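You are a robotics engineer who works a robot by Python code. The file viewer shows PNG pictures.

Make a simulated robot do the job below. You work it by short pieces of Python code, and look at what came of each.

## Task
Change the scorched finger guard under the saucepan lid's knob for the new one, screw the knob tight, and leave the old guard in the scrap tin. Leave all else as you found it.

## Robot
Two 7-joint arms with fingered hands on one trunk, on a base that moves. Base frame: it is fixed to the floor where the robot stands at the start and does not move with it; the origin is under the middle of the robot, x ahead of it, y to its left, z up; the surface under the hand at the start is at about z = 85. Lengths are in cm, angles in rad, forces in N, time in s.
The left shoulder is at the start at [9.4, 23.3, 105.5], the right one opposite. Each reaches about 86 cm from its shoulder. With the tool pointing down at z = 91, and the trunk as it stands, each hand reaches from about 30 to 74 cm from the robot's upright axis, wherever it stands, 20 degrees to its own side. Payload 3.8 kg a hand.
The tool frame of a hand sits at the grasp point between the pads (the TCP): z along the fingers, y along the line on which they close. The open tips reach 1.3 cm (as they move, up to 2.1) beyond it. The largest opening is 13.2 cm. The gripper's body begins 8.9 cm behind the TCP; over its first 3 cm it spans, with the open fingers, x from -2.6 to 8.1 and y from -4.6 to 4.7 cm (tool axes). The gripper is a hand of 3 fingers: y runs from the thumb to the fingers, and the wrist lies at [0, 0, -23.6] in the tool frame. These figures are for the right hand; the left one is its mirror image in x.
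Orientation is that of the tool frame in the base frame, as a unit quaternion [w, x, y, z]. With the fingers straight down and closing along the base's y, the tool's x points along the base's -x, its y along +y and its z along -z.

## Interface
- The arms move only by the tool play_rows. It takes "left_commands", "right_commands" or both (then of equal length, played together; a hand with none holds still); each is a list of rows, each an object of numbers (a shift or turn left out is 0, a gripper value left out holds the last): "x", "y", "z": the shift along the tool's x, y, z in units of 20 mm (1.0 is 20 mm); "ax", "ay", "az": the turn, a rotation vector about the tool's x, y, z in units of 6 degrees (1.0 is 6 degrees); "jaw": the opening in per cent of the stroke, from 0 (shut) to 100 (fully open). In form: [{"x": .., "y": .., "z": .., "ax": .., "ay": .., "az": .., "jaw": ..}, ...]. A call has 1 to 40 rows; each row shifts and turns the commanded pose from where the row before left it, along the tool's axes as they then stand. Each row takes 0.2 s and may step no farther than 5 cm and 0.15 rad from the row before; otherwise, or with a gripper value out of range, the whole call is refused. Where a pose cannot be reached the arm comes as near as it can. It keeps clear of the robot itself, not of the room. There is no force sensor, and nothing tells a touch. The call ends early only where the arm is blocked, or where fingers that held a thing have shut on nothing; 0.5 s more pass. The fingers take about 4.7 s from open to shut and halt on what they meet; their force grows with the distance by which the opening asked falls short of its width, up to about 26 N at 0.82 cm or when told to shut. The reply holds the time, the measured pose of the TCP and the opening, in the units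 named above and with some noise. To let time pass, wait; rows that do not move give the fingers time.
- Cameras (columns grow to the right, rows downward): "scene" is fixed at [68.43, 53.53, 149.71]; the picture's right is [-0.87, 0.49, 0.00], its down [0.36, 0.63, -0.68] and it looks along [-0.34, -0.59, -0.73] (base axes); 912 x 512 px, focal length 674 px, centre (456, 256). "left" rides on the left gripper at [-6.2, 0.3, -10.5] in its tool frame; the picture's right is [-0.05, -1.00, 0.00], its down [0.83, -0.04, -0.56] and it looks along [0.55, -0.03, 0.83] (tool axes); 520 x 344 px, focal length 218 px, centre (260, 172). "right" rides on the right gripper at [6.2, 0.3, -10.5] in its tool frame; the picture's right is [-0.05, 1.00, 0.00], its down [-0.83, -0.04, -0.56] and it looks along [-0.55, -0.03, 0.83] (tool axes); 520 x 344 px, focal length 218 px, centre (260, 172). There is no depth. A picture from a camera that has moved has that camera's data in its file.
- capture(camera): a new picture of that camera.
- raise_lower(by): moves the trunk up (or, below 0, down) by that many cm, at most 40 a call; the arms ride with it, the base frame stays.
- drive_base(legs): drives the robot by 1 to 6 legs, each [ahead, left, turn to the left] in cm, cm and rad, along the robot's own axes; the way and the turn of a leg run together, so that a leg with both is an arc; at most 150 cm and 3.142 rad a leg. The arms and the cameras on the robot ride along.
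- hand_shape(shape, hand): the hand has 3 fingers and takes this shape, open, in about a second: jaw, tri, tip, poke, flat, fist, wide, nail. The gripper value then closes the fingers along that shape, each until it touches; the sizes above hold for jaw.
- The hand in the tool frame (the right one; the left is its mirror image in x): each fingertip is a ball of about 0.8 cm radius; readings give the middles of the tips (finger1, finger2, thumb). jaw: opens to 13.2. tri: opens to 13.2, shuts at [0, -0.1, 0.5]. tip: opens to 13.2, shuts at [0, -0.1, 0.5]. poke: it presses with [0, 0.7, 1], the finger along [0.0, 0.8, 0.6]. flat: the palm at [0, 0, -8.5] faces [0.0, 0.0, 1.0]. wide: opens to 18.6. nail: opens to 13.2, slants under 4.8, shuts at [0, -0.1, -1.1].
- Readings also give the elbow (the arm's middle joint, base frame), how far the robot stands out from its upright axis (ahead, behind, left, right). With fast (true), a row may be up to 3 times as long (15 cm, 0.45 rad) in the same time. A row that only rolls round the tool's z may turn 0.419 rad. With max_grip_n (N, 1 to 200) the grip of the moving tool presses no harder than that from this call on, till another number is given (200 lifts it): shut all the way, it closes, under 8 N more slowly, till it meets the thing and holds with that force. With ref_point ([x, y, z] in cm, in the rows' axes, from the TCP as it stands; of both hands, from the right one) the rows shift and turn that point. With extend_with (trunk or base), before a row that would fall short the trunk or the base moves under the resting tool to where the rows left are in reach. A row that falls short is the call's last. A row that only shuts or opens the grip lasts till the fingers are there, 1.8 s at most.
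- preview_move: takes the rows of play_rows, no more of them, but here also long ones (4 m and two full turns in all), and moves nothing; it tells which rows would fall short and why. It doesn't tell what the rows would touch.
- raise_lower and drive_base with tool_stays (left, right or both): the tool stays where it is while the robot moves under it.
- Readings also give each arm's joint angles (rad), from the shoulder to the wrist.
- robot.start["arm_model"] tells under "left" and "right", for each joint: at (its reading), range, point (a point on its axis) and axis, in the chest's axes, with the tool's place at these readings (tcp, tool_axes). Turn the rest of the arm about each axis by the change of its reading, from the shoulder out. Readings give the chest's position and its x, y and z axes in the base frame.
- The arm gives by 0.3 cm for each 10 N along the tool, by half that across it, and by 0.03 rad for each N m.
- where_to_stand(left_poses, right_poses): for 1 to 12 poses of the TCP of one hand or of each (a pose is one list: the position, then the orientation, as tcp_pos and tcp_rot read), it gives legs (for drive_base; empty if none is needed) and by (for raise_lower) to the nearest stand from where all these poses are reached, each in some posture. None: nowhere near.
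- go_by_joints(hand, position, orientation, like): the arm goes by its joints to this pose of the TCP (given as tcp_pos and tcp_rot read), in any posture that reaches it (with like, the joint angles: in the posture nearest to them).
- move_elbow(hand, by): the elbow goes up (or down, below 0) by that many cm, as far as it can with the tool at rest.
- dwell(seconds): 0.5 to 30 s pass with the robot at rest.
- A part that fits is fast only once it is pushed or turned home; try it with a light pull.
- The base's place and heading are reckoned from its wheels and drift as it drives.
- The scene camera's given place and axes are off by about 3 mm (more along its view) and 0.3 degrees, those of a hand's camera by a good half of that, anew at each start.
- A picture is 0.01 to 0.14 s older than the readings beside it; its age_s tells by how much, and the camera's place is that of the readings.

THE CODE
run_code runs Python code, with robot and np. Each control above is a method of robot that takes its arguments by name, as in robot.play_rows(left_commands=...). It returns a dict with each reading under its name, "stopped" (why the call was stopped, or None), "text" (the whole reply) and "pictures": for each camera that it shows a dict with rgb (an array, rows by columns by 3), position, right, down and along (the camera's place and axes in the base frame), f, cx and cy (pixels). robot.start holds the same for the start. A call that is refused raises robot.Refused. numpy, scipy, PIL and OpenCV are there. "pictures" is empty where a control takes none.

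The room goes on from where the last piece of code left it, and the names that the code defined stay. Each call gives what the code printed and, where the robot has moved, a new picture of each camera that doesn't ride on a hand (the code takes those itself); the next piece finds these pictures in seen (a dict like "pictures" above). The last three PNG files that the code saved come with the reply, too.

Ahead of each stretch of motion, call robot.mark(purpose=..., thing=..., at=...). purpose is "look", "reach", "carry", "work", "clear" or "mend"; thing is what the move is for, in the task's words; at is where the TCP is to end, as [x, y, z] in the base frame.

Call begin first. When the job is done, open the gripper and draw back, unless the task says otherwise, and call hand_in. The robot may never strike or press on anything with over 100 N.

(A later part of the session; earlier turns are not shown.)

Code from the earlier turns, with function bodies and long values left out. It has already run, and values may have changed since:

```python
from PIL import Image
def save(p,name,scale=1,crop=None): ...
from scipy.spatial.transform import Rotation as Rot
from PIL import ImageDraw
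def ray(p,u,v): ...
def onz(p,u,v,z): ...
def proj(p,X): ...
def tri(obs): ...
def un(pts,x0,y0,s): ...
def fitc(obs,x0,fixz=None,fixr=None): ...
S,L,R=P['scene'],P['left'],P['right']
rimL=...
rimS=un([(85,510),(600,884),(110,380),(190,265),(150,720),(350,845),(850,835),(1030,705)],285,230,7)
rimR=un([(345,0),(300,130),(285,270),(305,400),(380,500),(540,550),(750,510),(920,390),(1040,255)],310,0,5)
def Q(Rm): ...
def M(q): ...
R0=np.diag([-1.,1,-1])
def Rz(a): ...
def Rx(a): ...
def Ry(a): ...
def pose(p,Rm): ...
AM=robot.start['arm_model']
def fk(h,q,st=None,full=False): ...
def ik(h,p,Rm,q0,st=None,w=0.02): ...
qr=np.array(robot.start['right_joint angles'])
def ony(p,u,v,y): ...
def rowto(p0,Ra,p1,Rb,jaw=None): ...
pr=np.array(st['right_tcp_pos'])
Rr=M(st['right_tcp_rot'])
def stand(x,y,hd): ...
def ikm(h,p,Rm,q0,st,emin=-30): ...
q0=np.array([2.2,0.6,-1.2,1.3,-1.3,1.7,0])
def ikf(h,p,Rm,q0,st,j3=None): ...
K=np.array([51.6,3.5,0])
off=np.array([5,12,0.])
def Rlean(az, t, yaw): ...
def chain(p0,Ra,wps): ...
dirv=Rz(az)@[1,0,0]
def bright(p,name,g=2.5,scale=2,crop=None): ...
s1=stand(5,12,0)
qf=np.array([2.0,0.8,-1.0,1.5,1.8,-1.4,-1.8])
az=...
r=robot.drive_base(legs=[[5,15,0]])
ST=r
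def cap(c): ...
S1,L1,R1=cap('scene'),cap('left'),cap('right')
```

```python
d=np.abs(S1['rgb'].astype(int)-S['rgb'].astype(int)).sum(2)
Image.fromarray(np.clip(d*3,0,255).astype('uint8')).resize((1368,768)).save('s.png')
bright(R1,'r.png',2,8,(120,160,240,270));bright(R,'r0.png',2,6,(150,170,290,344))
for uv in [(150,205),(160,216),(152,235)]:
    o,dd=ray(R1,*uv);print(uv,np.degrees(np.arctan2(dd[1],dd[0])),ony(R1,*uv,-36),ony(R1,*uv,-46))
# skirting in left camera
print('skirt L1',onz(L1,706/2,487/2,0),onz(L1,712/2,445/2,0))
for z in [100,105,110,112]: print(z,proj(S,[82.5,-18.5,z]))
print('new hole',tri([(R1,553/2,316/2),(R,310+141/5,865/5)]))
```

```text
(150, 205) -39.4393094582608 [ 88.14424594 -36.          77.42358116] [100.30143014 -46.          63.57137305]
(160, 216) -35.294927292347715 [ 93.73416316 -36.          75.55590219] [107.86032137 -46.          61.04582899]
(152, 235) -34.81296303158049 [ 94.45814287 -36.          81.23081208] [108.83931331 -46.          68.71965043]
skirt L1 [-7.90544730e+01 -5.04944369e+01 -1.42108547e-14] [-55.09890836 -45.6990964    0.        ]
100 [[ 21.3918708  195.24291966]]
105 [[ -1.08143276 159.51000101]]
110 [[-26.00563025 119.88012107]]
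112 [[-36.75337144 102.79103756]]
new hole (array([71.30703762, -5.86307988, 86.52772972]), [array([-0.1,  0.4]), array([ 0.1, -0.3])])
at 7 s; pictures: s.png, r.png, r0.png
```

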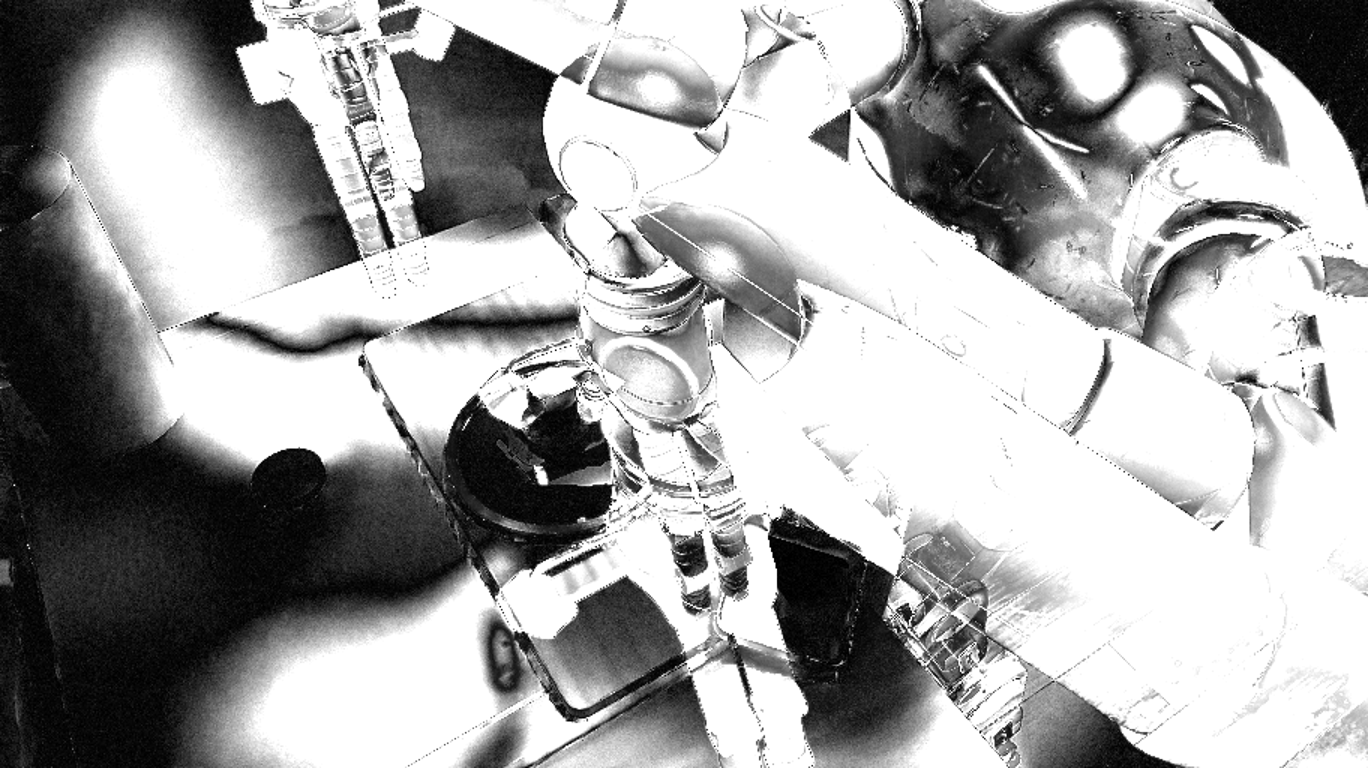

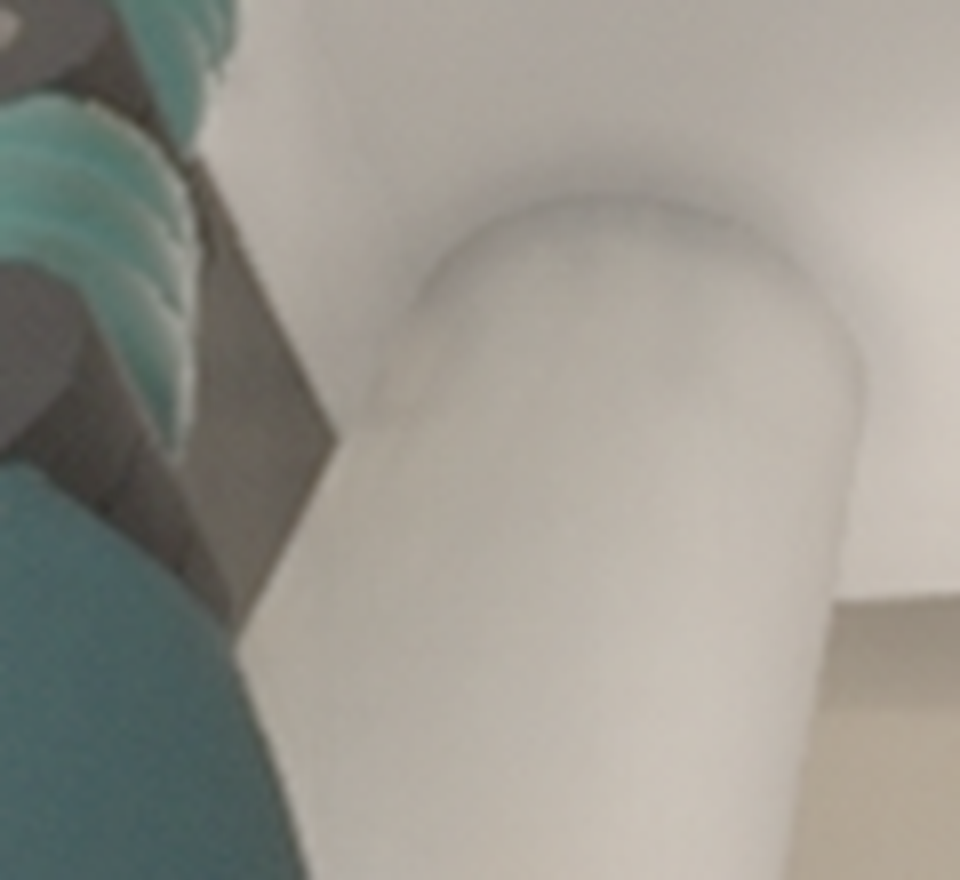

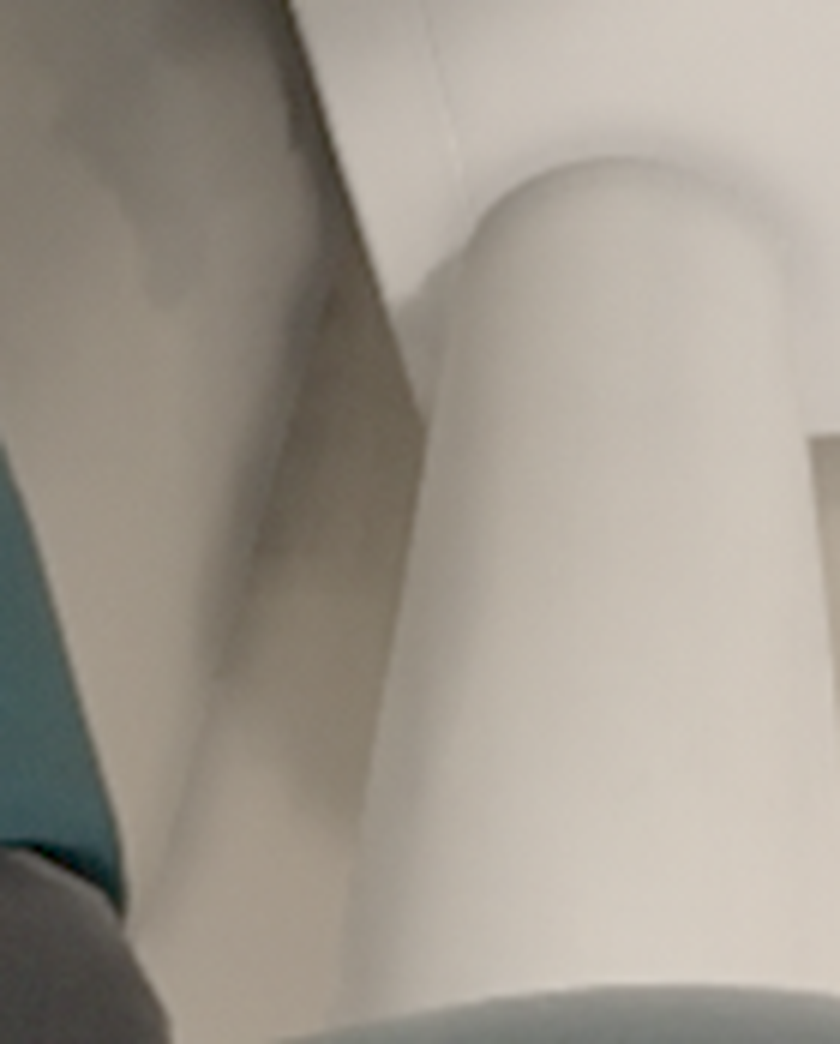

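```python
for uv in [(158,35),(168,68),(190,62),(180,28),(303,15),(290,42)]:
    print(uv,(ony(S1,*uv,-6.2)-ST['right_tcp_pos']).round(1))
qu=np.array([2.0,1.0,-1.0,1.4,-0.8,1.4,0.4])
for az,t in [(110,52),(118,52),(125,52)]:
    Rh=Rlean(az,t,az);dirv=Rz(az)@[1,0,0];ph=K-5.8*dirv+[0,0,89.8]
    for j3 in [-0.5,-1.0,-1.5]:
        print(az,t,ikf('right',ph,Rh,qu,ST,j3),'\n      ',ikf('right',ph,Rh,qf,ST,j3))
for n,p in [('stud',[51.6,3.5,96]),('new',[71.3,-5.9,86.5]),('new up',[70,-5.6,92]),('tin',[42.6,24.7,88]),('tin up',[42.6,24.7,93])]:
    print('  R',n,ikf('right',np.array(p),Rz(90)@R0,qu,ST))
```

```text
(158, 35) [ 4.3  1.5 13.8]
(168, 68) [ 4.5  1.5 10.6]
(190, 62) [ 2.5  1.5 10.6]
(180, 28) [ 2.4  1.5 13.9]
(303, 15) [-8.7  1.5 12.3]
(290, 42) [-7.   1.5 10. ]
110 52 (array([ 1.37,  1.06, -0.5 ,  1.57, -1.03,  1.55,  0.44]), np.float64(0.0), array([ 35., -34.,  96.])) 
       (array([ 1.37,  1.06, -0.5 ,  1.57,  2.11, -1.56, -2.7 ]), np.float64(0.0), array([ 35., -34.,  96.]))
110 52 (array([ 1.63,  1.26, -1.  ,  1.58, -0.74,  1.32,  0.25]), np.float64(0.0), array([ 35., -36., 103.])) 
       (array([ 1.63,  1.26, -0.99,  1.58,  2.4 , -1.33, -2.89]), np.float64(0.0), array([ 35., -36., 103.]))
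110 52 (array([ 1.96,  1.33, -1.5 ,  1.59, -0.49,  1.19,  0.06]), np.float64(0.0), array([ 35., -36., 109.])) 
       (array([ 1.84,  1.32, -1.32,  1.59,  2.56, -1.23, -3.  ]), np.float64(0.14), array([ 35., -36., 107.]))
118 52 (array([ 1.44,  0.96, -0.5 ,  1.42, -1.06,  1.72,  0.33]), np.float64(0.0), array([ 38., -31.,  95.])) 
       (array([ 1.44,  0.95, -0.5 ,  1.42,  2.08, -1.72, -2.81]), np.float64(0.0), array([ 38., -31.,  95.]))
118 52 (array([ 1.68,  1.15, -1.  ,  1.43, -0.75,  1.49,  0.15]), np.float64(0.0), array([ 38., -34., 103.])) 
       (array([ 1.67,  1.15, -0.99,  1.43,  2.38, -1.49, -2.99]), np.float64(0.01), array([ 38., -34., 102.]))
118 52 (array([ 1.98,  1.22, -1.5 ,  1.44, -0.49,  1.35, -0.04]), np.float64(0.0), array([ 38., -33., 109.])) 
       (array([ 1.72,  1.18, -1.08,  1.44,  2.43, -1.46, -3.  ]), np.float64(0.29), array([ 38., -34., 104.]))
125 52 (array([ 1.51,  0.87, -0.51,  1.28, -1.09,  1.85,  0.23]), np.float64(0.0), array([ 40., -28.,  95.])) 
       (array([ 1.51,  0.86, -0.5 ,  1.28,  2.04, -1.86, -2.91]), np.float64(0.01), array([ 40., -28.,  95.]))
125 52 (array([ 1.72,  1.06, -1.  ,  1.29, -0.78,  1.63,  0.06]), np.float64(0.0), array([ 40., -31., 102.])) 
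       (array([ 1.63,  1.  , -0.81,  1.29,  2.25, -1.7 , -3.  ]), np.float64(0.14), array([ 40., -30., 100.]))
125 52 (array([ 1.99,  1.13, -1.5 ,  1.3 , -0.49,  1.49, -0.12]), np.float64(0.0), array([ 40., -31., 108.])) 
       (array([ 1.65,  1.02, -0.87,  1.3 ,  2.28, -1.67, -3.  ]), np.float64(0.45), array([ 39., -31., 100.]))
  R stud (array([ 2.44,  0.99, -1.54,  1.75, -1.14,  1.54,  1.26]), np.float64(0.0), array([ 40., -24., 119.]))
  R new (array([ 2.23,  0.74, -1.72,  0.82, -1.18,  1.48,  0.51]), np.float64(0.0), array([ 44., -18., 112.]))
  R new up (array([ 2.34,  0.78, -1.77,  0.88, -1.11,  1.54,  0.54]), np.float64(0.0), array([ 43., -19., 115.]))
  R tin (array([ 2.39,  0.37, -1.47,  1.56, -1.27,  1.43,  1.67]), np.float64(0.0), array([ 43.,  -5., 115.]))
  R tin up (array([ 2.46,  0.39, -1.42,  1.51, -1.19,  1.51,  1.64]), np.float64(0.0), array([ 42.,  -5., 117.]))
at 7 s; pictures: none, as the robot has not moved
```

```python
from scipy.optimize import minimize
AZ,TL=118,45
Rh=Rlean(AZ,TL,AZ);dirv=Rz(AZ)@np.array([1,0,0.]);ph=K-5.8*dirv+[0,0,89.8]
pp=ph-2*dirv+[0,0,11]
qe,e,el=ikf('right',pp,Rh,qu,ST,-1.4);print(pp,qe,e,el)
HP=np.array([[0,8.3,1],[0,-8.3,1],[8.7,0,-12],[-4.5,0,-12],[0,0,0]])
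def sweep(qs,n=9):
    out=[]
    for a,b in zip(qs[:-1],qs[1:]):
        pa=fk('right',a,ST)[0];pb=fk('right',b,ST)[0]
        for t in np.linspace(0,1,n):
            p,Rm,pts=fk('right',a+(b-a)*t,ST,True)
            s=np.clip((p-pa)@(pb-pa)/((pb-pa)@(pb-pa)+1e-9),0,1)
            out.append((p,Rm,pts[3],pts[5],np.linalg.norm(p-pa-s*(pb-pa))))
    return out
def cost(x,show=False):
    qs=[qr]+list(x.reshape(-1,7))+[qe];o=sweep(qs);c=0
    for p,Rm,el,wr,dev in o:
        H=p+HP@Rm.T
        v=np.maximum(0,-38-H[:,1]).sum()+np.maximum(0,H[:,0]-86).sum()+np.maximum(0,H[:,2]-137).sum()+np.maximum(0,97-H[:,2]).sum()+np.maximum(0,H[:,1]-20).sum()
        dd=np.hypot(H[:,0]-81,H[:,1]+21.5)
        v+=np.maximum(0,np.minimum(12-dd,113-H[:,2])).sum()+max(0,98-el[2])+max(0,dev-16)+max(0,wr[2]-131)
        c+=5*v
        if show: print(p.round(0),Rm[:,2].round(2),el.round(0),wr.round(0),round(dev,1),round(v,1))
    Pp=np.array([a[0] for a in o]);c+=np.linalg.norm(np.diff(Pp,axis=0),axis=1).sum()
    c+=4*sum(np.linalg.norm(a-b) for a,b in zip(qs[:-1],qs[1:]))
    c+=6*sum(Rot.from_matrix(a[1].T@b[1]).magnitude() for a,b in zip(o[:-1],o[1:]))
    return c
import time
t0=time.time()
rg=np.array(AM['right']['range'])+[0.08,-0.08]
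s=minimize(cost,np.array([1.9,0.1,0.3,0.7,0.5,0.0,1.0]),method='SLSQP',bounds=rg,options=dict(maxiter=60,eps=1e-3))
print(s.x.round(2),s.fun,time.time()-t0);cost(s.x,True);x1=s.x
```

```text
[ 55.26187819  -3.38699122 100.8       ] [ 2.16  1.24 -1.4   1.35 -0.56  1.57  0.16] 0.0 [ 37. -33. 113.]
[1.85 0.06 0.14 0.42 0.28 1.93 0.6 ] 138.81430070984857 2.7143008708953857
[ 60.  -8. 106.] [-0.  0. -1.] [ 37.   6. 117.] [ 60.  -8. 130.] 0.0 0.0
[ 60. -13. 108.] [-0.05 -0.29 -0.96] [ 38.   5. 115.] [ 61.  -6. 131.] 5.5 0.0
[ 59. -17. 111.] [-0.13 -0.55 -0.82] [ 40.   4. 113.] [ 62.  -4. 130.] 10.4 0.0
[ 59. -19. 115.] [-0.23 -0.77 -0.6 ] [ 41.   3. 111.] [ 64.  -1. 129.] 14.1 0.0
[ 58. -19. 118.] [-0.32 -0.9  -0.3 ] [ 41.   2. 108.] [ 66.   2. 126.] 16.0 0.0
[ 59. -17. 121.] [-0.39 -0.92  0.03] [ 42.   1. 106.] [ 68.   5. 121.] 15.7 0.0
[ 59. -13. 123.] [-0.42 -0.83  0.37] [ 43.  -0. 103.] [ 69.   7. 114.] 12.8 0.0
[ 61.  -7. 122.] [-0.41 -0.63  0.66] [ 43.  -2. 101.] [ 70.   8. 107.] 7.4 0.0
[ 62.  -1. 119.] [-0.35 -0.35  0.87] [43. -3. 98.] [71.  8. 98.] 0.0 0.0
[ 62.  -1. 119.] [-0.35 -0.35  0.87] [43. -3. 98.] [71.  8. 98.] 0.0 0.0
[ 59.   1. 125.] [-0.56 -0.07  0.82] [ 44.  -6. 100.] [ 72.   3. 106.] 7.4 0.0
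[ 55.   4. 128.] [-0.71  0.2   0.68] [ 45. -10. 102.] [ 72.  -1. 112.] 12.6 0.0
[ 52.   7. 127.] [-0.77  0.45  0.45] [ 45. -14. 105.] [ 70.  -3. 117.] 15.4 0.0
[ 51.   9. 124.] [-0.75  0.63  0.19] [ 45. -17. 107.] [ 69.  -6. 120.] 15.9 0.0
[ 52.  10. 119.] [-0.67  0.74 -0.08] [ 44. -21. 109.] [ 67.  -8. 121.] 14.7 0.0
[ 53.   8. 113.] [-0.55  0.76 -0.34] [ 42. -25. 111.] [ 66. -10. 121.] 11.4 0.0
[ 55.   3. 107.] [-0.43  0.72 -0.54] [ 40. -29. 112.] [ 65. -14. 120.] 6.3 0.0
[ 55.  -3. 101.] [-0.34  0.63 -0.7 ] [ 37. -32. 113.] [ 63. -18. 117.] 0.0 0.0
at 7 s; pictures: none, as the robot has not moved
```

```python
def cost(x,show=False):
    qs=[qr]+list(x.reshape(-1,7))+[qe];o=sweep(qs,9 if len(x)==7 else 7);c=0
    for p,Rm,el,wr,dev in o:
        H=p+HP@Rm.T
        v=np.maximum(0,-38-H[:,1]).sum()+np.maximum(0,H[:,0]-86).sum()+np.maximum(0,H[:,2]-138).sum()+np.maximum(0,98-H[:,2]).sum()+np.maximum(0,H[:,1]-20).sum()
        dd=np.hypot(H[:,0]-81,H[:,1]+21.5)
        v+=np.maximum(0,np.minimum(12-dd,113-H[:,2])).sum()+max(0,103.5-el[2])+max(0,102-wr[2])+max(0,dev-17)+max(0,wr[2]-132)
        c+=8*v
        if show: print(p.round(0),Rm[:,2].round(2),el.round(0),wr.round(0),round(dev,1),round(v,1),H[:,2].max().round())
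    Pp=np.array([a[0] for a in o]);c+=np.linalg.norm(np.diff(Pp,axis=0),axis=1).sum()
    c+=4*sum(np.linalg.norm(a-b) for a,b in zip(qs[:-1],qs[1:]))
    c+=6*sum(Rot.from_matrix(a[1].T@b[1]).magnitude() for a,b in zip(o[:-1],o[1:]))
    return c
sols=[]
for x0 in [x1,np.array([2.1,0,0.8,0.9,2.0,0.3,0.8, 2.1,0.3,0,0.9,-1.6,0.3,0.5])]:
    s=minimize(cost,x0,method='SLSQP',bounds=np.tile(rg,(len(x0)//7,1)),options=dict(maxiter=100,eps=1e-3))
    print(s.x.round(2),s.fun);cost(s.x,True);sols.append(s.x)
```

```text
[2.   0.12 0.24 0.19 0.23 1.93 0.58] 143.74369532267355
[ 60.  -8. 106.] [-0.  0. -1.] [ 37.   6. 117.] [ 60.  -8. 130.] 0.0 0.0 118.0
[ 60. -13. 109.] [-0.04 -0.29 -0.96] [ 38.   5. 115.] [ 61.  -6. 131.] 5.5 0.0 121.0
[ 60. -16. 112.] [-0.11 -0.56 -0.82] [ 39.   4. 114.] [ 63.  -3. 132.] 10.2 0.0 123.0
[ 60. -18. 117.] [-0.2  -0.78 -0.59] [ 40.   2. 113.] [ 64.   0. 131.] 13.7 0.0 125.0
[ 59. -19. 121.] [-0.28 -0.91 -0.29] [ 41.   1. 111.] [ 66.   3. 128.] 15.3 0.0 128.0
[ 60. -17. 124.] [-0.35 -0.93  0.05] [ 42.   0. 109.] [ 68.   5. 123.] 14.8 0.0 133.0
[ 61. -13. 126.] [-0.39 -0.83  0.4 ] [ 43.  -1. 108.] [ 70.   7. 117.] 11.9 0.0 134.0
[ 63.  -8. 126.] [-0.38 -0.62  0.69] [ 43.  -2. 106.] [ 71.   7. 110.] 6.8 0.0 133.0
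[ 65.  -2. 123.] [-0.31 -0.31  0.9 ] [ 44.  -3. 104.] [ 72.   5. 102.] 0.0 0.0 128.0
[ 65.  -2. 123.] [-0.31 -0.31  0.9 ] [ 44.  -3. 104.] [ 72.   5. 102.] 0.0 0.0 128.0
[ 61.  -1. 129.] [-0.53 -0.03  0.85] [ 45.  -7. 105.] [ 73.  -0. 109.] 7.4 0.0 134.0
[ 57.   1. 132.] [-0.67  0.26  0.7 ] [ 45. -10. 107.] [ 73.  -5. 116.] 12.6 0.0 136.0
[ 54.   5. 132.] [-0.72  0.51  0.47] [ 45. -14. 108.] [ 71.  -8. 121.] 15.3 0.0 135.0
[ 53.   7. 129.] [-0.68  0.7   0.2 ] [ 44. -18. 110.] [ 69.  -9. 124.] 15.8 0.0 131.0
[ 53.   8. 123.] [-0.6   0.8  -0.07] [ 43. -22. 111.] [ 68. -11. 125.] 14.7 0.0 129.0
[ 55.   7. 116.] [-0.49  0.81 -0.33] [ 42. -25. 112.] [ 66. -12. 124.] 11.4 0.0 124.0
[ 55.   3. 108.] [-0.39  0.74 -0.55] [ 40. -29. 113.] [ 65. -15. 121.] 6.3 0.0 119.0
[ 55.  -3. 101.] [-0.34  0.63 -0.7 ] [ 37. -32. 113.] [ 63. -18. 117.] 0.0 0.0 112.0
[ 2.04 -0.02  0.38  0.39  0.76  1.93  0.81  1.85  0.82 -0.73  0.58 -0.02
  1.93  0.36] 119.98148473898824
[ 60.  -8. 106.] [-0.  0. -1.] [ 37.   6. 117.] [ 60.  -8. 130.] 0.0 0.0 118.0
[ 61. -12. 109.] [-0.02 -0.3  -0.95] [ 38.   5. 115.] [ 61.  -5. 131.] 4.0 0.0 120.0
[ 61. -15. 112.] [-0.06 -0.59 -0.8 ] [ 39.   4. 113.] [ 63.  -1. 131.] 6.6 0.0 122.0
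[ 62. -16. 115.] [-0.11 -0.82 -0.56] [ 40.   3. 111.] [ 65.   4. 128.] 7.7 0.0 123.0
[ 63. -15. 118.] [-0.16 -0.96 -0.24] [ 41.   2. 109.] [ 67.   8. 123.] 6.9 0.0 125.0
[ 64. -12. 119.] [-0.18 -0.98  0.12] [ 42.   1. 106.] [ 68.  11. 116.] 4.3 0.0 128.0
[ 66.  -8. 119.] [-0.16 -0.87  0.47] [ 42.   0. 104.] [ 69.  12. 108.] 0.0 0.0 127.0
[ 66.  -8. 119.] [-0.16 -0.87  0.47] [ 42.   0. 104.] [ 69.  12. 108.] 0.0 0.0 127.0
[ 63. -10. 125.] [-0.36 -0.66  0.66] [ 44.  -3. 104.] [ 72.   6. 109.] 6.2 0.0 131.0
[ 61.  -9. 128.] [-0.52 -0.37  0.76] [ 45.  -7. 104.] [ 73.  -0. 110.] 10.1 0.0 134.0
[ 59.  -7. 129.] [-0.62 -0.04  0.78] [ 45. -11. 104.] [ 74.  -6. 110.] 11.5 0.0 133.0
[ 59.  -5. 127.] [-0.64  0.3   0.71] [ 45. -16. 104.] [ 74. -12. 110.] 10.3 0.0 130.0
[ 60.  -4. 122.] [-0.59  0.59  0.55] [ 44. -20. 104.] [ 74. -18. 109.] 6.4 0.0 124.0
[ 61.  -5. 115.] [-0.49  0.81  0.33] [ 43. -24. 104.] [ 73. -24. 108.] 0.0 0.0 116.0
[ 61.  -5. 115.] [-0.49  0.81  0.33] [ 43. -24. 104.] [ 73. -24. 108.] 0.0 0.0 116.0
[ 60.  -2. 115.] [-0.51  0.85  0.13] [ 43. -25. 106.] [ 72. -22. 112.] 2.5 0.0 118.0
[ 59.  -1. 113.] [-0.5   0.87 -0.07] [ 42. -27. 107.] [ 70. -21. 115.] 3.9 0.0 118.0
[ 58.   0. 110.] [-0.47  0.84 -0.26] [ 41. -28. 109.] [ 69. -20. 117.] 4.3 0.0 118.0
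[ 57.  -0. 107.] [-0.43  0.79 -0.44] [ 40. -30. 111.] [ 67. -19. 118.] 3.7 0.0 117.0
[ 56.  -1. 104.] [-0.38  0.72 -0.58] [ 39. -31. 112.] [ 65. -18. 118.] 2.2 0.0 115.0
[ 55.  -3. 101.] [-0.34  0.63 -0.7 ] [ 37. -32. 113.] [ 63. -18. 117.] 0.0 0.0 112.0
at 7 s; pictures: none, as the robot has not moved
```

```python
b=rg.copy();b[3,0]=0.45;b[5,1]=1.9
s=minimize(cost,np.clip(sols[0],b[:,0],b[:,1]),method='SLSQP',bounds=b,options=dict(maxiter=100,eps=1e-3))
qm=s.x;print(qm.round(2),s.fun);cost(qm,True)
assert s.fun<165
pm,Rm_=fk('right',qm,ST)
robot.mark(purpose='reach',thing='saucepan lid',at=[float(x) for x in pp])
r=robot.go_by_joints(hand='right',position=[float(x) for x in pm],orientation=[float(x) for x in Q(Rm_)],like=[float(x) for x in qm])
print(r['text'])
if r['stopped'] is None and np.abs(np.array(r['right_joint angles'])-qm).max()<0.35:
    r=robot.go_by_joints(hand='right',position=[float(x) for x in pp],orientation=[float(x) for x in Q(Rh)],like=[float(x) for x in qe])
    print(r['text'])
ST=r
R2=cap('right');bright(R2,'r.png',1.3,2)
```

```text
[2.02 0.06 0.31 0.45 0.06 1.9  0.77] 146.39442118705733
[ 60.  -8. 106.] [-0.  0. -1.] [ 37.   6. 117.] [ 60.  -8. 130.] 0.0 0.0 118.0
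[ 59. -13. 109.] [-0.06 -0.29 -0.96] [ 38.   5. 115.] [ 61.  -6. 131.] 5.8 0.0 120.0
[ 58. -17. 112.] [-0.14 -0.55 -0.82] [ 39.   4. 114.] [ 62.  -4. 132.] 11.0 0.0 123.0
[ 57. -19. 117.] [-0.24 -0.76 -0.6 ] [ 40.   3. 113.] [ 63.  -1. 131.] 14.8 0.0 125.0
[ 56. -20. 122.] [-0.34 -0.88 -0.32] [ 41.   2. 111.] [ 65.   1. 129.] 16.7 0.0 129.0
[ 56. -17. 126.] [-0.43 -0.9   0.  ] [ 42.   1. 109.] [ 66.   4. 126.] 16.3 0.0 134.0
[ 56. -13. 129.] [-0.5  -0.8   0.32] [ 42.   0. 107.] [ 68.   6. 122.] 13.1 0.0 137.0
[ 57.  -7. 130.] [-0.53 -0.6   0.6 ] [ 43.  -1. 106.] [ 69.   8. 116.] 7.5 0.0 137.0
[ 58.   1. 128.] [-0.52 -0.32  0.8 ] [ 43.  -2. 104.] [ 71.   8. 110.] 0.0 0.0 134.0
[ 58.   1. 128.] [-0.52 -0.32  0.8 ] [ 43.  -2. 104.] [ 71.   8. 110.] 0.0 0.0 134.0
[ 54.   2. 133.] [-0.7  -0.04  0.71] [ 44.  -5. 105.] [ 71.   3. 116.] 6.2 0.0 137.0
[ 51.   5. 134.] [-0.8   0.24  0.55] [ 45.  -9. 107.] [ 70.  -1. 121.] 10.3 0.0 137.0
[ 49.   8. 133.] [-0.81  0.48  0.33] [ 45. -13. 108.] [ 68.  -3. 125.] 12.5 0.0 135.0
[ 49.  10. 128.] [-0.75  0.66  0.09] [ 45. -17. 110.] [ 67.  -6. 126.] 13.3 0.0 132.0
[ 50.  10. 123.] [-0.64  0.75 -0.16] [ 44. -21. 111.] [ 66.  -8. 126.] 12.7 0.0 129.0
[ 53.   8. 116.] [-0.52  0.77 -0.38] [ 42. -25. 112.] [ 65. -10. 125.] 10.2 0.0 124.0
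[ 55.   3. 108.] [-0.41  0.72 -0.57] [ 40. -29. 113.] [ 64. -14. 121.] 5.8 0.0 119.0
[ 55.  -3. 101.] [-0.34  0.63 -0.7 ] [ 37. -32. 113.] [ 63. -18. 117.] 0.0 0.0 112.0
Traceback (most recent call last):
  File "code17", line 7, in <module>
    r=robot.go_by_joints(hand='right',position=[float(x) for x in pm],orientation=[float(x) for x in Q(Rm_)],like=[float(x) for x in qm])
Refused: it found no way there; nothing moved
at 7 s; pictures: scene
```

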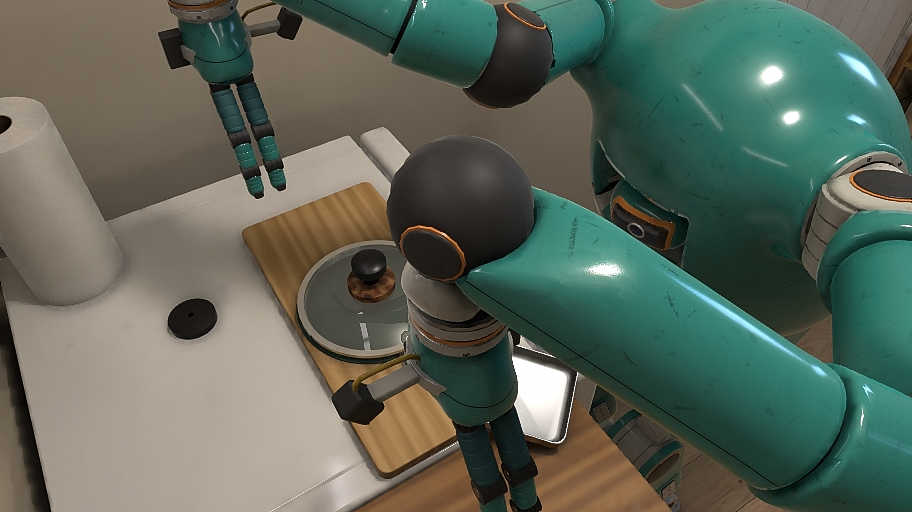

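```python
pr=np.array(ST['right_tcp_pos']);Rr=M(ST['right_tcp_rot']);pl=np.array(ST['left_tcp_pos']);Rl=M(ST['left_tcp_rot'])
def qpath(qm,n):
    out=[]
    for t in np.linspace(0,1,n+1)[1:]:
        q=qr*(1-t)*(1-2*t)+qm*4*t*(1-t)+qe*t*(2*t-1);out.append(q)
    return out
for qm in [np.array([2.02,0.06,0.31,0.45,0.06,1.85,0.6]),np.array([2.02,0.1,0.2,0.65,0.2,1.8,0.6]),np.array([2.02,0.25,0.2,0.65,0.2,1.7,0.5])]:
    w=[fk('right',q,ST) for q in qpath(qm,24)]
    print(qm,robot.preview_move(right_commands=chain(pr,Rr,w+[(ph,Rh),(K+[0,0,99],Rz(90)@R0)]))['text'].split('\n')[0])
    for q in qpath(qm,10):
        p,Rm,pts=fk('right',q,ST,True);print('   ',p.round(0),Rm[:,2].round(2),pts[3].round(0),pts[5].round(0),(p+HP@Rm.T)[:,2].max().round())
```

```text
[2.02 0.06 0.31 0.45 0.06 1.85 0.6 ] every row is in reach
    [ 60. -11. 107.] [-0.15 -0.57 -0.8 ] [ 38.   6. 112.] [ 64.   2. 126.] 119.0
    [ 61. -12. 113.] [-0.2  -0.92 -0.35] [ 39.   5. 108.] [ 66.   9. 121.] 120.0
    [ 62. -10. 120.] [-0.24 -0.95  0.18] [ 40.   4. 106.] [ 67.  12. 116.] 128.0
    [ 61.  -5. 126.] [-0.33 -0.72  0.61] [ 42.   1. 104.] [ 69.  12. 111.] 133.0
    [ 59.   1. 129.] [-0.48 -0.3   0.82] [ 43.  -2. 104.] [ 71.   8. 110.] 135.0
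    [ 57.   7. 129.] [-0.61  0.18  0.77] [ 44.  -6. 104.] [ 72.   3. 111.] 133.0
    [ 56.  11. 126.] [-0.66  0.6   0.46] [ 45. -11. 105.] [ 72.  -3. 115.] 127.0
    [ 57.  12. 119.] [-0.58  0.82  0.01] [ 45. -17. 107.] [ 70.  -7. 119.] 123.0
    [ 58.   7. 110.] [-0.43  0.8  -0.43] [ 42. -25. 110.] [ 68. -12. 120.] 119.0
    [ 55.  -3. 101.] [-0.34  0.63 -0.7 ] [ 37. -32. 113.] [ 63. -18. 117.] 112.0
[2.02 0.1  0.2  0.65 0.2  1.8  0.6 ] every row is in reach
    [ 60. -13. 108.] [-0.12 -0.54 -0.84] [ 38.   6. 112.] [ 63.  -0. 128.] 119.0
    [ 61. -15. 114.] [-0.19 -0.88 -0.43] [ 40.   5. 109.] [ 65.   5. 124.] 121.0
    [ 60. -14. 122.] [-0.28 -0.96  0.06] [ 41.   3. 106.] [ 67.   8. 121.] 130.0
    [ 58.  -9. 129.] [-0.42 -0.76  0.49] [ 42.   1. 105.] [ 68.   9. 118.] 137.0
    [ 55.  -2. 133.] [-0.58 -0.37  0.72] [ 43.  -3. 104.] [ 69.   7. 116.] 139.0
    [ 53.   6. 133.] [-0.71  0.1   0.69] [ 44.  -7. 104.] [ 70.   4. 116.] 137.0
    [ 52.  12. 128.] [-0.74  0.52  0.42] [ 45. -12. 105.] [ 70.  -0. 118.] 130.0
    [ 53.  13. 119.] [-0.65  0.76 -0.  ] [ 45. -18. 107.] [ 69.  -5. 119.] 124.0
    [ 56.   8. 109.] [-0.48  0.77 -0.42] [ 42. -25. 110.] [ 67. -10. 119.] 119.0
    [ 55.  -3. 101.] [-0.34  0.63 -0.7 ] [ 37. -32. 113.] [ 63. -18. 117.] 112.0
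[2.02 0.25 0.2  0.65 0.2  1.7  0.5 ] every row is in reach
    [ 61. -16. 109.] [-0.1  -0.54 -0.84] [ 39.   4. 113.] [ 63.  -3. 129.] 120.0
    [ 61. -21. 116.] [-0.21 -0.88 -0.42] [ 41.   2. 110.] [ 66.   0. 126.] 123.0
    [ 60. -21. 125.] [-0.34 -0.94  0.09] [ 43.  -0. 107.] [ 68.   2. 123.] 133.0
    [ 59. -16. 132.] [-0.47 -0.7   0.53] [ 44.  -4. 106.] [ 70.   1. 120.] 140.0
    [ 57.  -8. 136.] [-0.59 -0.26  0.77] [ 45.  -7. 105.] [ 71.  -1. 118.] 142.0
    [ 56.   1. 136.] [-0.65  0.24  0.72] [ 45. -11. 105.] [ 71.  -4. 119.] 140.0
    [ 56.   8. 130.] [-0.63  0.65  0.44] [ 45. -16. 106.] [ 70.  -7. 120.] 133.0
    [ 56.  10. 121.] [-0.53  0.85  0.01] [ 44. -21. 108.] [ 69. -10. 121.] 125.0
    [ 57.   6. 110.] [-0.4   0.82 -0.41] [ 42. -27. 111.] [ 67. -13. 120.] 119.0
    [ 55.  -3. 101.] [-0.34  0.63 -0.7 ] [ 37. -32. 113.] [ 63. -18. 117.] 112.0
at 7 s; pictures: scene
```

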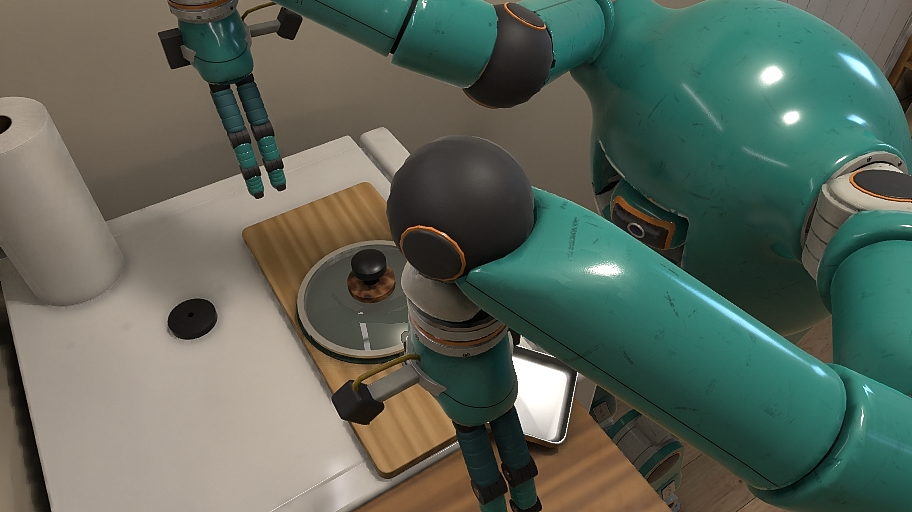

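```python
CMD={'left':(pl,Rl),'right':(pr,Rr)}
def interp(a,b,t):
    rv=Rot.from_matrix(a[1].T@b[1]).as_rotvec()
    return (np.array(a[0])*(1-t)+np.array(b[0])*t, a[1]@Rot.from_rotvec(rv*t).as_matrix())
def resample(start,wps,ds=2.5,da=0.14,n=None):
    pts=[start]+[(np.array(p,float),Rot.from_matrix(Rm).as_matrix()) for p,Rm in wps]
    c=[0]
    for a,b in zip(pts[:-1],pts[1:]):
        c.append(c[-1]+max(np.linalg.norm(b[0]-a[0])/ds,Rot.from_matrix(a[1].T@b[1]).magnitude()/da,1e-6))
    n=n or int(np.ceil(c[-1]));out=[]
    for s in np.linspace(0,c[-1],n+1)[1:]:
        i=min(np.searchsorted(c,s-1e-9)-1,len(pts)-2);i=max(i,0)
        out.append(interp(pts[i],pts[i+1],(s-c[i])/(c[i+1]-c[i])))
    return out
def brief(r):
    for h in ['left','right']:
        e=np.array(r[h+'_tcp_pos'])-CMD[h][0];er=Rot.from_matrix(M(r[h+'_tcp_rot'])@CMD[h][1].T).as_rotvec()
        print(h,r[h+'_tcp_pos'],'err',e.round(2),er.round(3),'w',r[h+'_grip_width'],'q',r[h+'_joint angles'],'el',r[h+'_elbow'],'tips',r[h+'_fingertips'])
    print('t',r['time'],'chest',r['chest position'],'stopped',r['stopped'])
def play(left=None,right=None,ljaw=None,rjaw=None,quiet=False,**kw):
    global ST
    seq={'left':left,'right':right};jw={'left':ljaw,'right':rjaw}
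    n=max(len(v) for v in seq.values() if v)
    for i0 in range(0,n,40):
        args={};end={}
        for h,v in seq.items():
            if not v: continue
            v=(list(v)+[v[-1]]*(n-len(v)))[i0:i0+40]
            rows=chain(*CMD[h],v)
            if jw[h] is not None:
                J=jw[h] if hasattr(jw[h],'__len__') else [jw[h]]*n
                J=list(J)+[J[-1]]*(n-len(J))
                for k,rw in enumerate(rows): rw['jaw']=float(J[i0+k])
            args[h+'_commands']=rows;end[h]=v[-1]
        r=robot.play_rows(**args,**kw);ST=r
        CMD.update(end)
        if r['stopped'] or 'short' in r['text']:
            print(r['text'].split('chest axes')[-1]);brief(r)
            if 'now the measured' in r['text']:
                for h in CMD: CMD[h]=(np.array(r[h+'_tcp_pos']),M(r[h+'_tcp_rot']))
            return r
    if not quiet: brief(r)
    return r
def prev(left=None,right=None):
    args={}
    n=max(len(v) for v in (left,right) if v)
    for h,v in (('left',left),('right',right)):
        if v: args[h+'_commands']=chain(*CMD[h],list(v)+[v[-1]]*(n-len(v)))
    t=robot.preview_move(**args)['text'];print(t);return t.startswith('every')
qm=np.array([2.02,0.1,0.22,0.57,0.16,1.8,0.6])
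w=[fk('right',q,ST) for q in qpath(qm,60)][:-1]+[(pp,Rh)]
seq=resample(CMD['right'],w,4,0.147);print(len(seq))
if prev(right=seq[1::2]+[(ph,Rh),(K+[0,0,99],Rz(90)@R0)]):
    robot.mark(purpose='reach',thing='saucepan lid',at=[float(x) for x in pp])
    r=play(right=seq)
    print(r['pictures'].keys())
    R2=cap('right');bright(R2,'r.png',1.3,2)
```

```text
36
every row is in reach
right fingertips at the last pose, as now bent (base frame): [[44.1, 2.1, 98.5], [44.1, 4.5, 98.5], [59.0, 3.3, 98.6]]
left [56.31, 32.23, 103.73] err [-0.04 -0.04  0.03] [0. 0. 0.] w 13.18 q [2.173, 1.185, -1.03, 1.529, -1.319, 1.995, -0.644] el [37.67, 51.69, 114.75] tips [[-1.23, 7.35, 0.52], [1.2, 7.42, 0.55], [-0.01, -7.45, 0.42]]
right [55.27, -3.56, 100.63] err [ 0.01 -0.17 -0.17] [ 0.003 -0.004 -0.   ] w 13.16 q [1.751, 1.059, -0.63, 1.346, -0.956, 1.82, 0.429] el [39.33, -31.55, 103.98] tips [[1.16, 7.43, 0.48], [-1.17, 7.41, 0.52], [-0.01, -7.48, 0.44]]
t 15.3 chest [7.94, 10.4, 104.61] stopped None
dict_keys([])
at 15 s; pictures: scene, r.png
```

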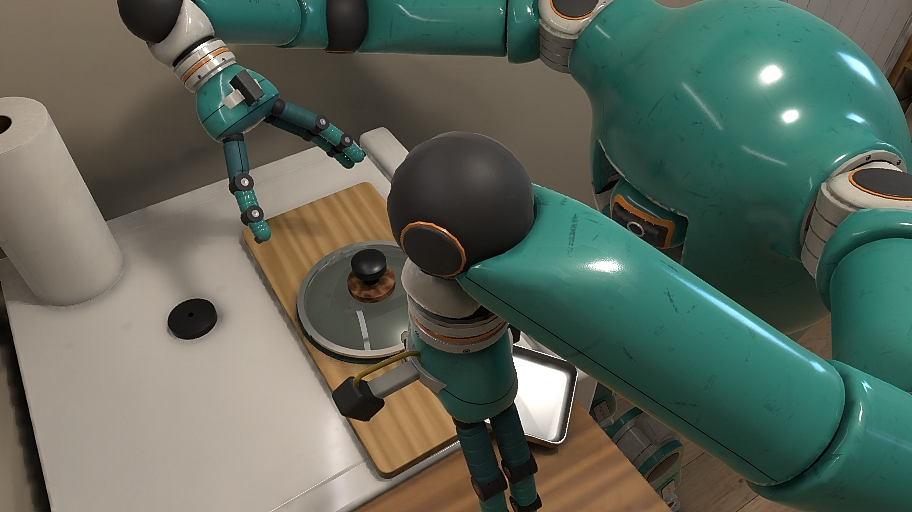

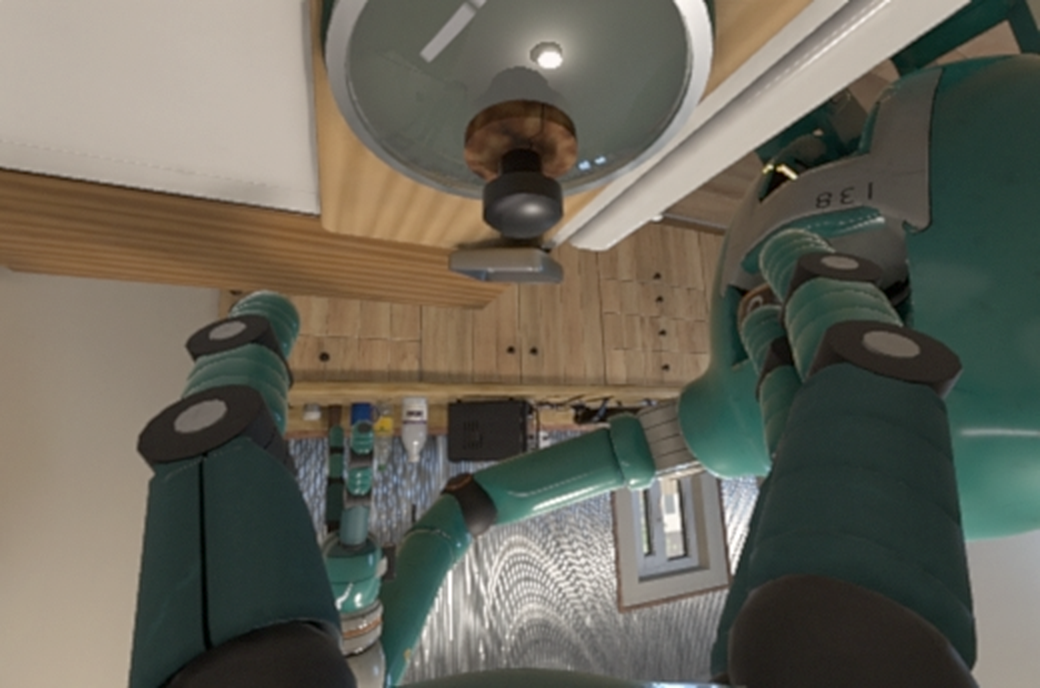

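```python
def view(p,name,crop,scale,circles=(),pts=(),g=1.8,rot=False):
    im=Image.fromarray((np.clip(p['rgb']/255.,0,1)**(1/g)*255).astype('uint8')).crop(crop)
    im=im.resize((int(im.width*scale),int(im.height*scale)),Image.BICUBIC);d=ImageDraw.Draw(im)
    for (x,y,z,rr) in circles:
        a=np.linspace(0,2*np.pi,48,endpoint=False)
        uv=(proj(p,np.c_[x+rr*np.cos(a),y+rr*np.sin(a),np.full(len(a),z)])-crop[:2])*scale
        for u,v in uv: d.ellipse([u-1.5,v-1.5,u+1.5,v+1.5],fill=(255,0,0))
    for X in pts:
        u,v=((proj(p,X)-crop[:2])*scale)[0];d.line([u-7,v,u+7,v],fill=(0,255,0));d.line([u,v-7,u,v+7],fill=(0,255,0))
    if rot: im=im.rotate(180)
    im.save(name)
def capn(c,n=4):
    ps=[cap(c) for _ in range(n)];p=dict(ps[0])
    p['rgb']=np.mean([q['rgb'] for q in ps],0).round().astype('uint8')
    for k in ['position','right','down','along']: p[k]=np.mean([q[k] for q in ps],0)
    return p
R2=capn('right');L2=capn('left');S2=capn('scene')
view(R2,'r.png',(220,40,300,125),12)
view(R2,'r0.png',(155,0,365,125),6)
view(L2,'l.png',(390,50,520,195),7)
print(robot.capture(camera='right').keys())
```

```text
dict_keys(['stopped', 'text', 'taken', 'pictures'])
at 15 s; pictures: r.png, r0.png, l.png
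```

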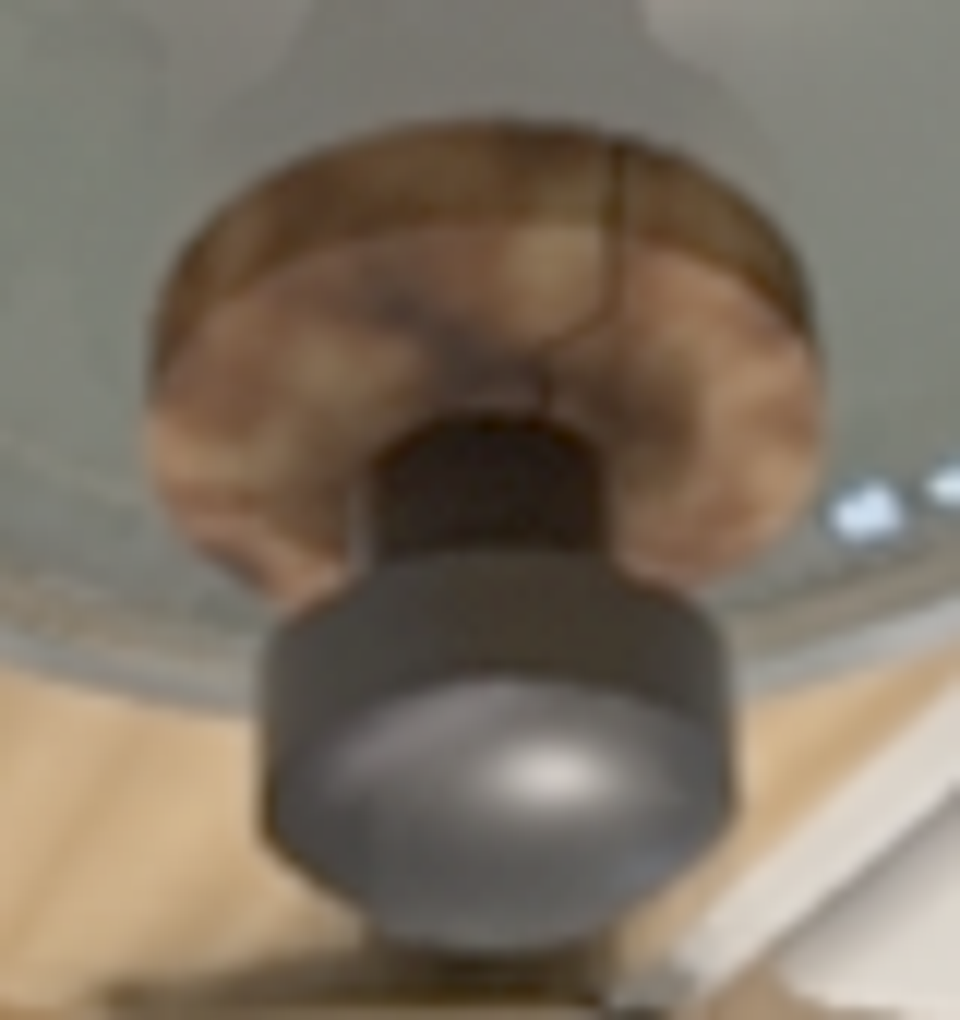

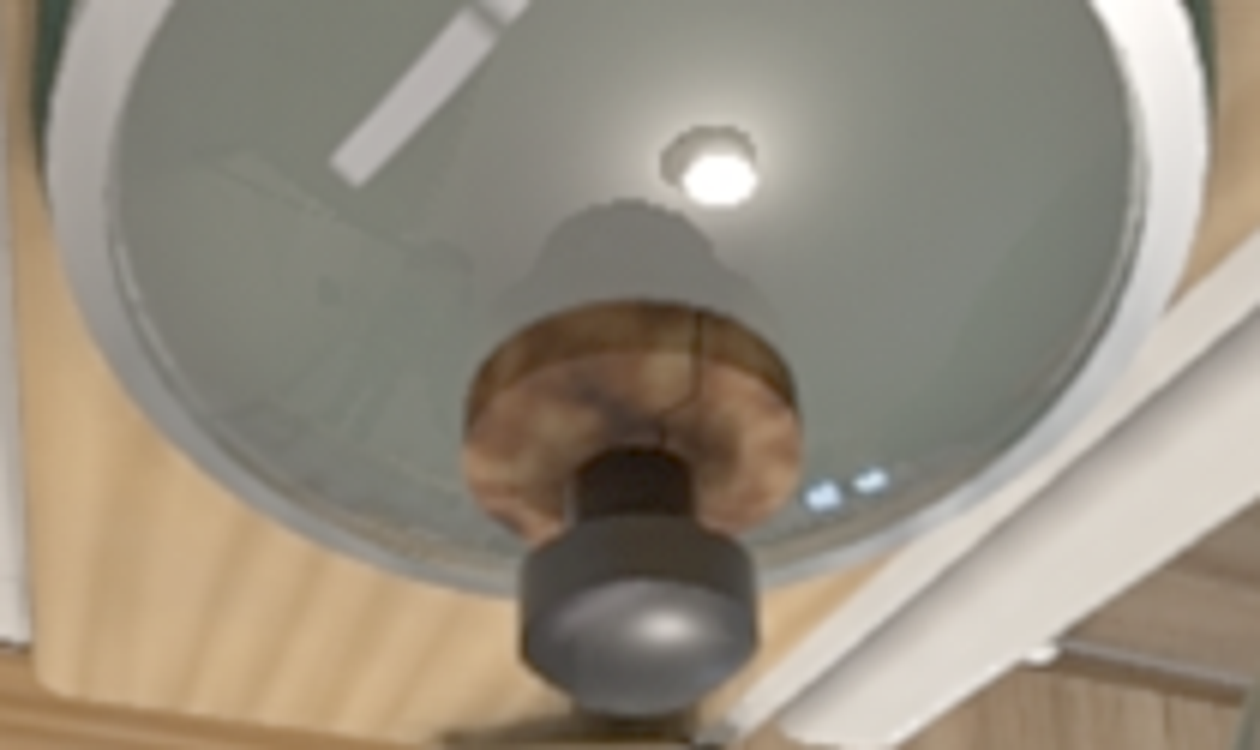

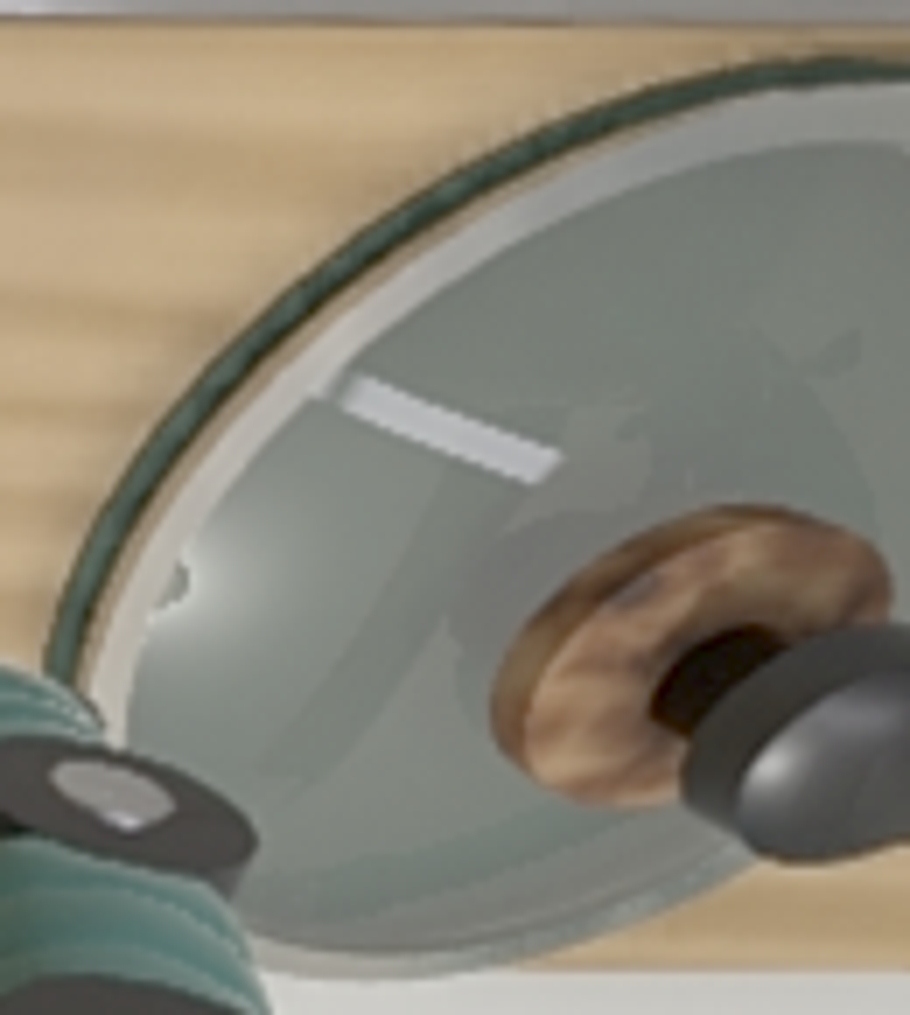

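```python
D={}
u2=lambda p:un(p,220,40,12);ul=lambda p:un(p,390,50,7)
D['rim']=[(R2,un([(75,0),(48,160),(75,300),(160,430),(330,550),(500,595),(800,585),(950,520),(1100,400),(1190,250),(1206,150),(1175,0)],155,0,6)),
 (L2,ul([(850,85),(650,130),(450,245),(250,430),(130,590),(250,955),(400,980),(600,940),(740,870)])),(L,rimL),(R,rimR)]
D['gtop']=[(R2,u2([(143,430),(175,345),(280,265),(480,222),(680,250),(800,345),(828,420),(800,510),(720,580),(180,525),(260,592)])),
 (L2,ul([(523,740),(560,650),(640,570),(760,520),(850,535),(890,590),(560,792),(630,806)]))]
D['gbot']=[(R2,u2([(170,290),(260,185),(380,132),(490,120),(640,140),(760,220),(805,300)])),
 (L2,ul([(490,710),(520,635),(600,558),(700,510)]))]
D['neck']=[(R2,u2([(372,470),(410,430),(485,412),(560,427),(600,465)])),(L2,ul([(652,705),(675,660),(720,632),(755,626)]))]
D['kbot']=[(R2,u2([(268,645),(340,588),(420,556),(490,548),(600,562),(680,600),(725,650)])),(L2,ul([(682,775),(710,710),(780,650),(860,627)]))]
D['ktop']=[(R2,u2([(272,800),(320,735),(410,692),(500,680),(620,698),(700,750),(728,800)])),(L2,ul([(738,810),(765,745),(830,692),(895,675)]))]
for k,z,rr in [('rim',87.7,9),('gtop',90.3,2.8),('gbot',89.4,2.8),('neck',90.8,1),('kbot',92.4,2.1),('ktop',93.5,2.1)]:
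    print(k,fitc(D[k][:2],[51.6,3.5,z,rr]))
print(fitc(D['rim'][2:],[51.6,3.5,87.7,9]),fitc([D['rim'][0],D['rim'][3]],[51.6,3.5,87.7,9]),fitc([D['rim'][1],D['rim'][2]],[51.6,3.5,87.7,9]))
for i in range(4): print(i,fitc([D['rim'][i]],[51.6,3.5,87.7,9],fixz=87.7))
print(fitc([(S,rimS)],[51.6,3.5,87.7,9],fixz=87.7))
```

```text
rim (array([51.64,  3.31, 87.54,  9.02]), np.float64(0.194))
gtop (array([51.59,  3.42, 90.07,  2.83]), np.float64(0.141))
gbot (array([51.56,  3.46, 89.21,  2.78]), np.float64(0.099))
neck (array([51.61,  3.49, 90.46,  1.11]), np.float64(0.116))
kbot (array([51.59,  3.52, 92.21,  1.99]), np.float64(0.116))
ktop (array([51.49,  3.54, 93.18,  1.85]), np.float64(0.101))
(array([51.86,  3.38, 87.74,  8.97]), np.float64(0.166)) (array([51.53,  3.52, 87.45,  9.21]), np.float64(0.197)) (array([51.79,  3.12, 87.38,  8.97]), np.float64(0.089))
0 (array([51.57,  3.14, 87.7 ,  8.99]), np.float64(0.078))
1 (array([51.95,  3.44, 87.6 ,  8.89]), np.float64(0.113))
2 (array([51.87,  3.34, 90.09,  8.86]), np.float64(0.056))
3 (array([51.64,  3.51, 87.7 ,  9.24]), np.float64(0.117))
(array([51.43,  3.7 , 87.7 ,  9.01]), np.float64(0.071))
at 15 s; pictures: none, as the robot has not moved
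```

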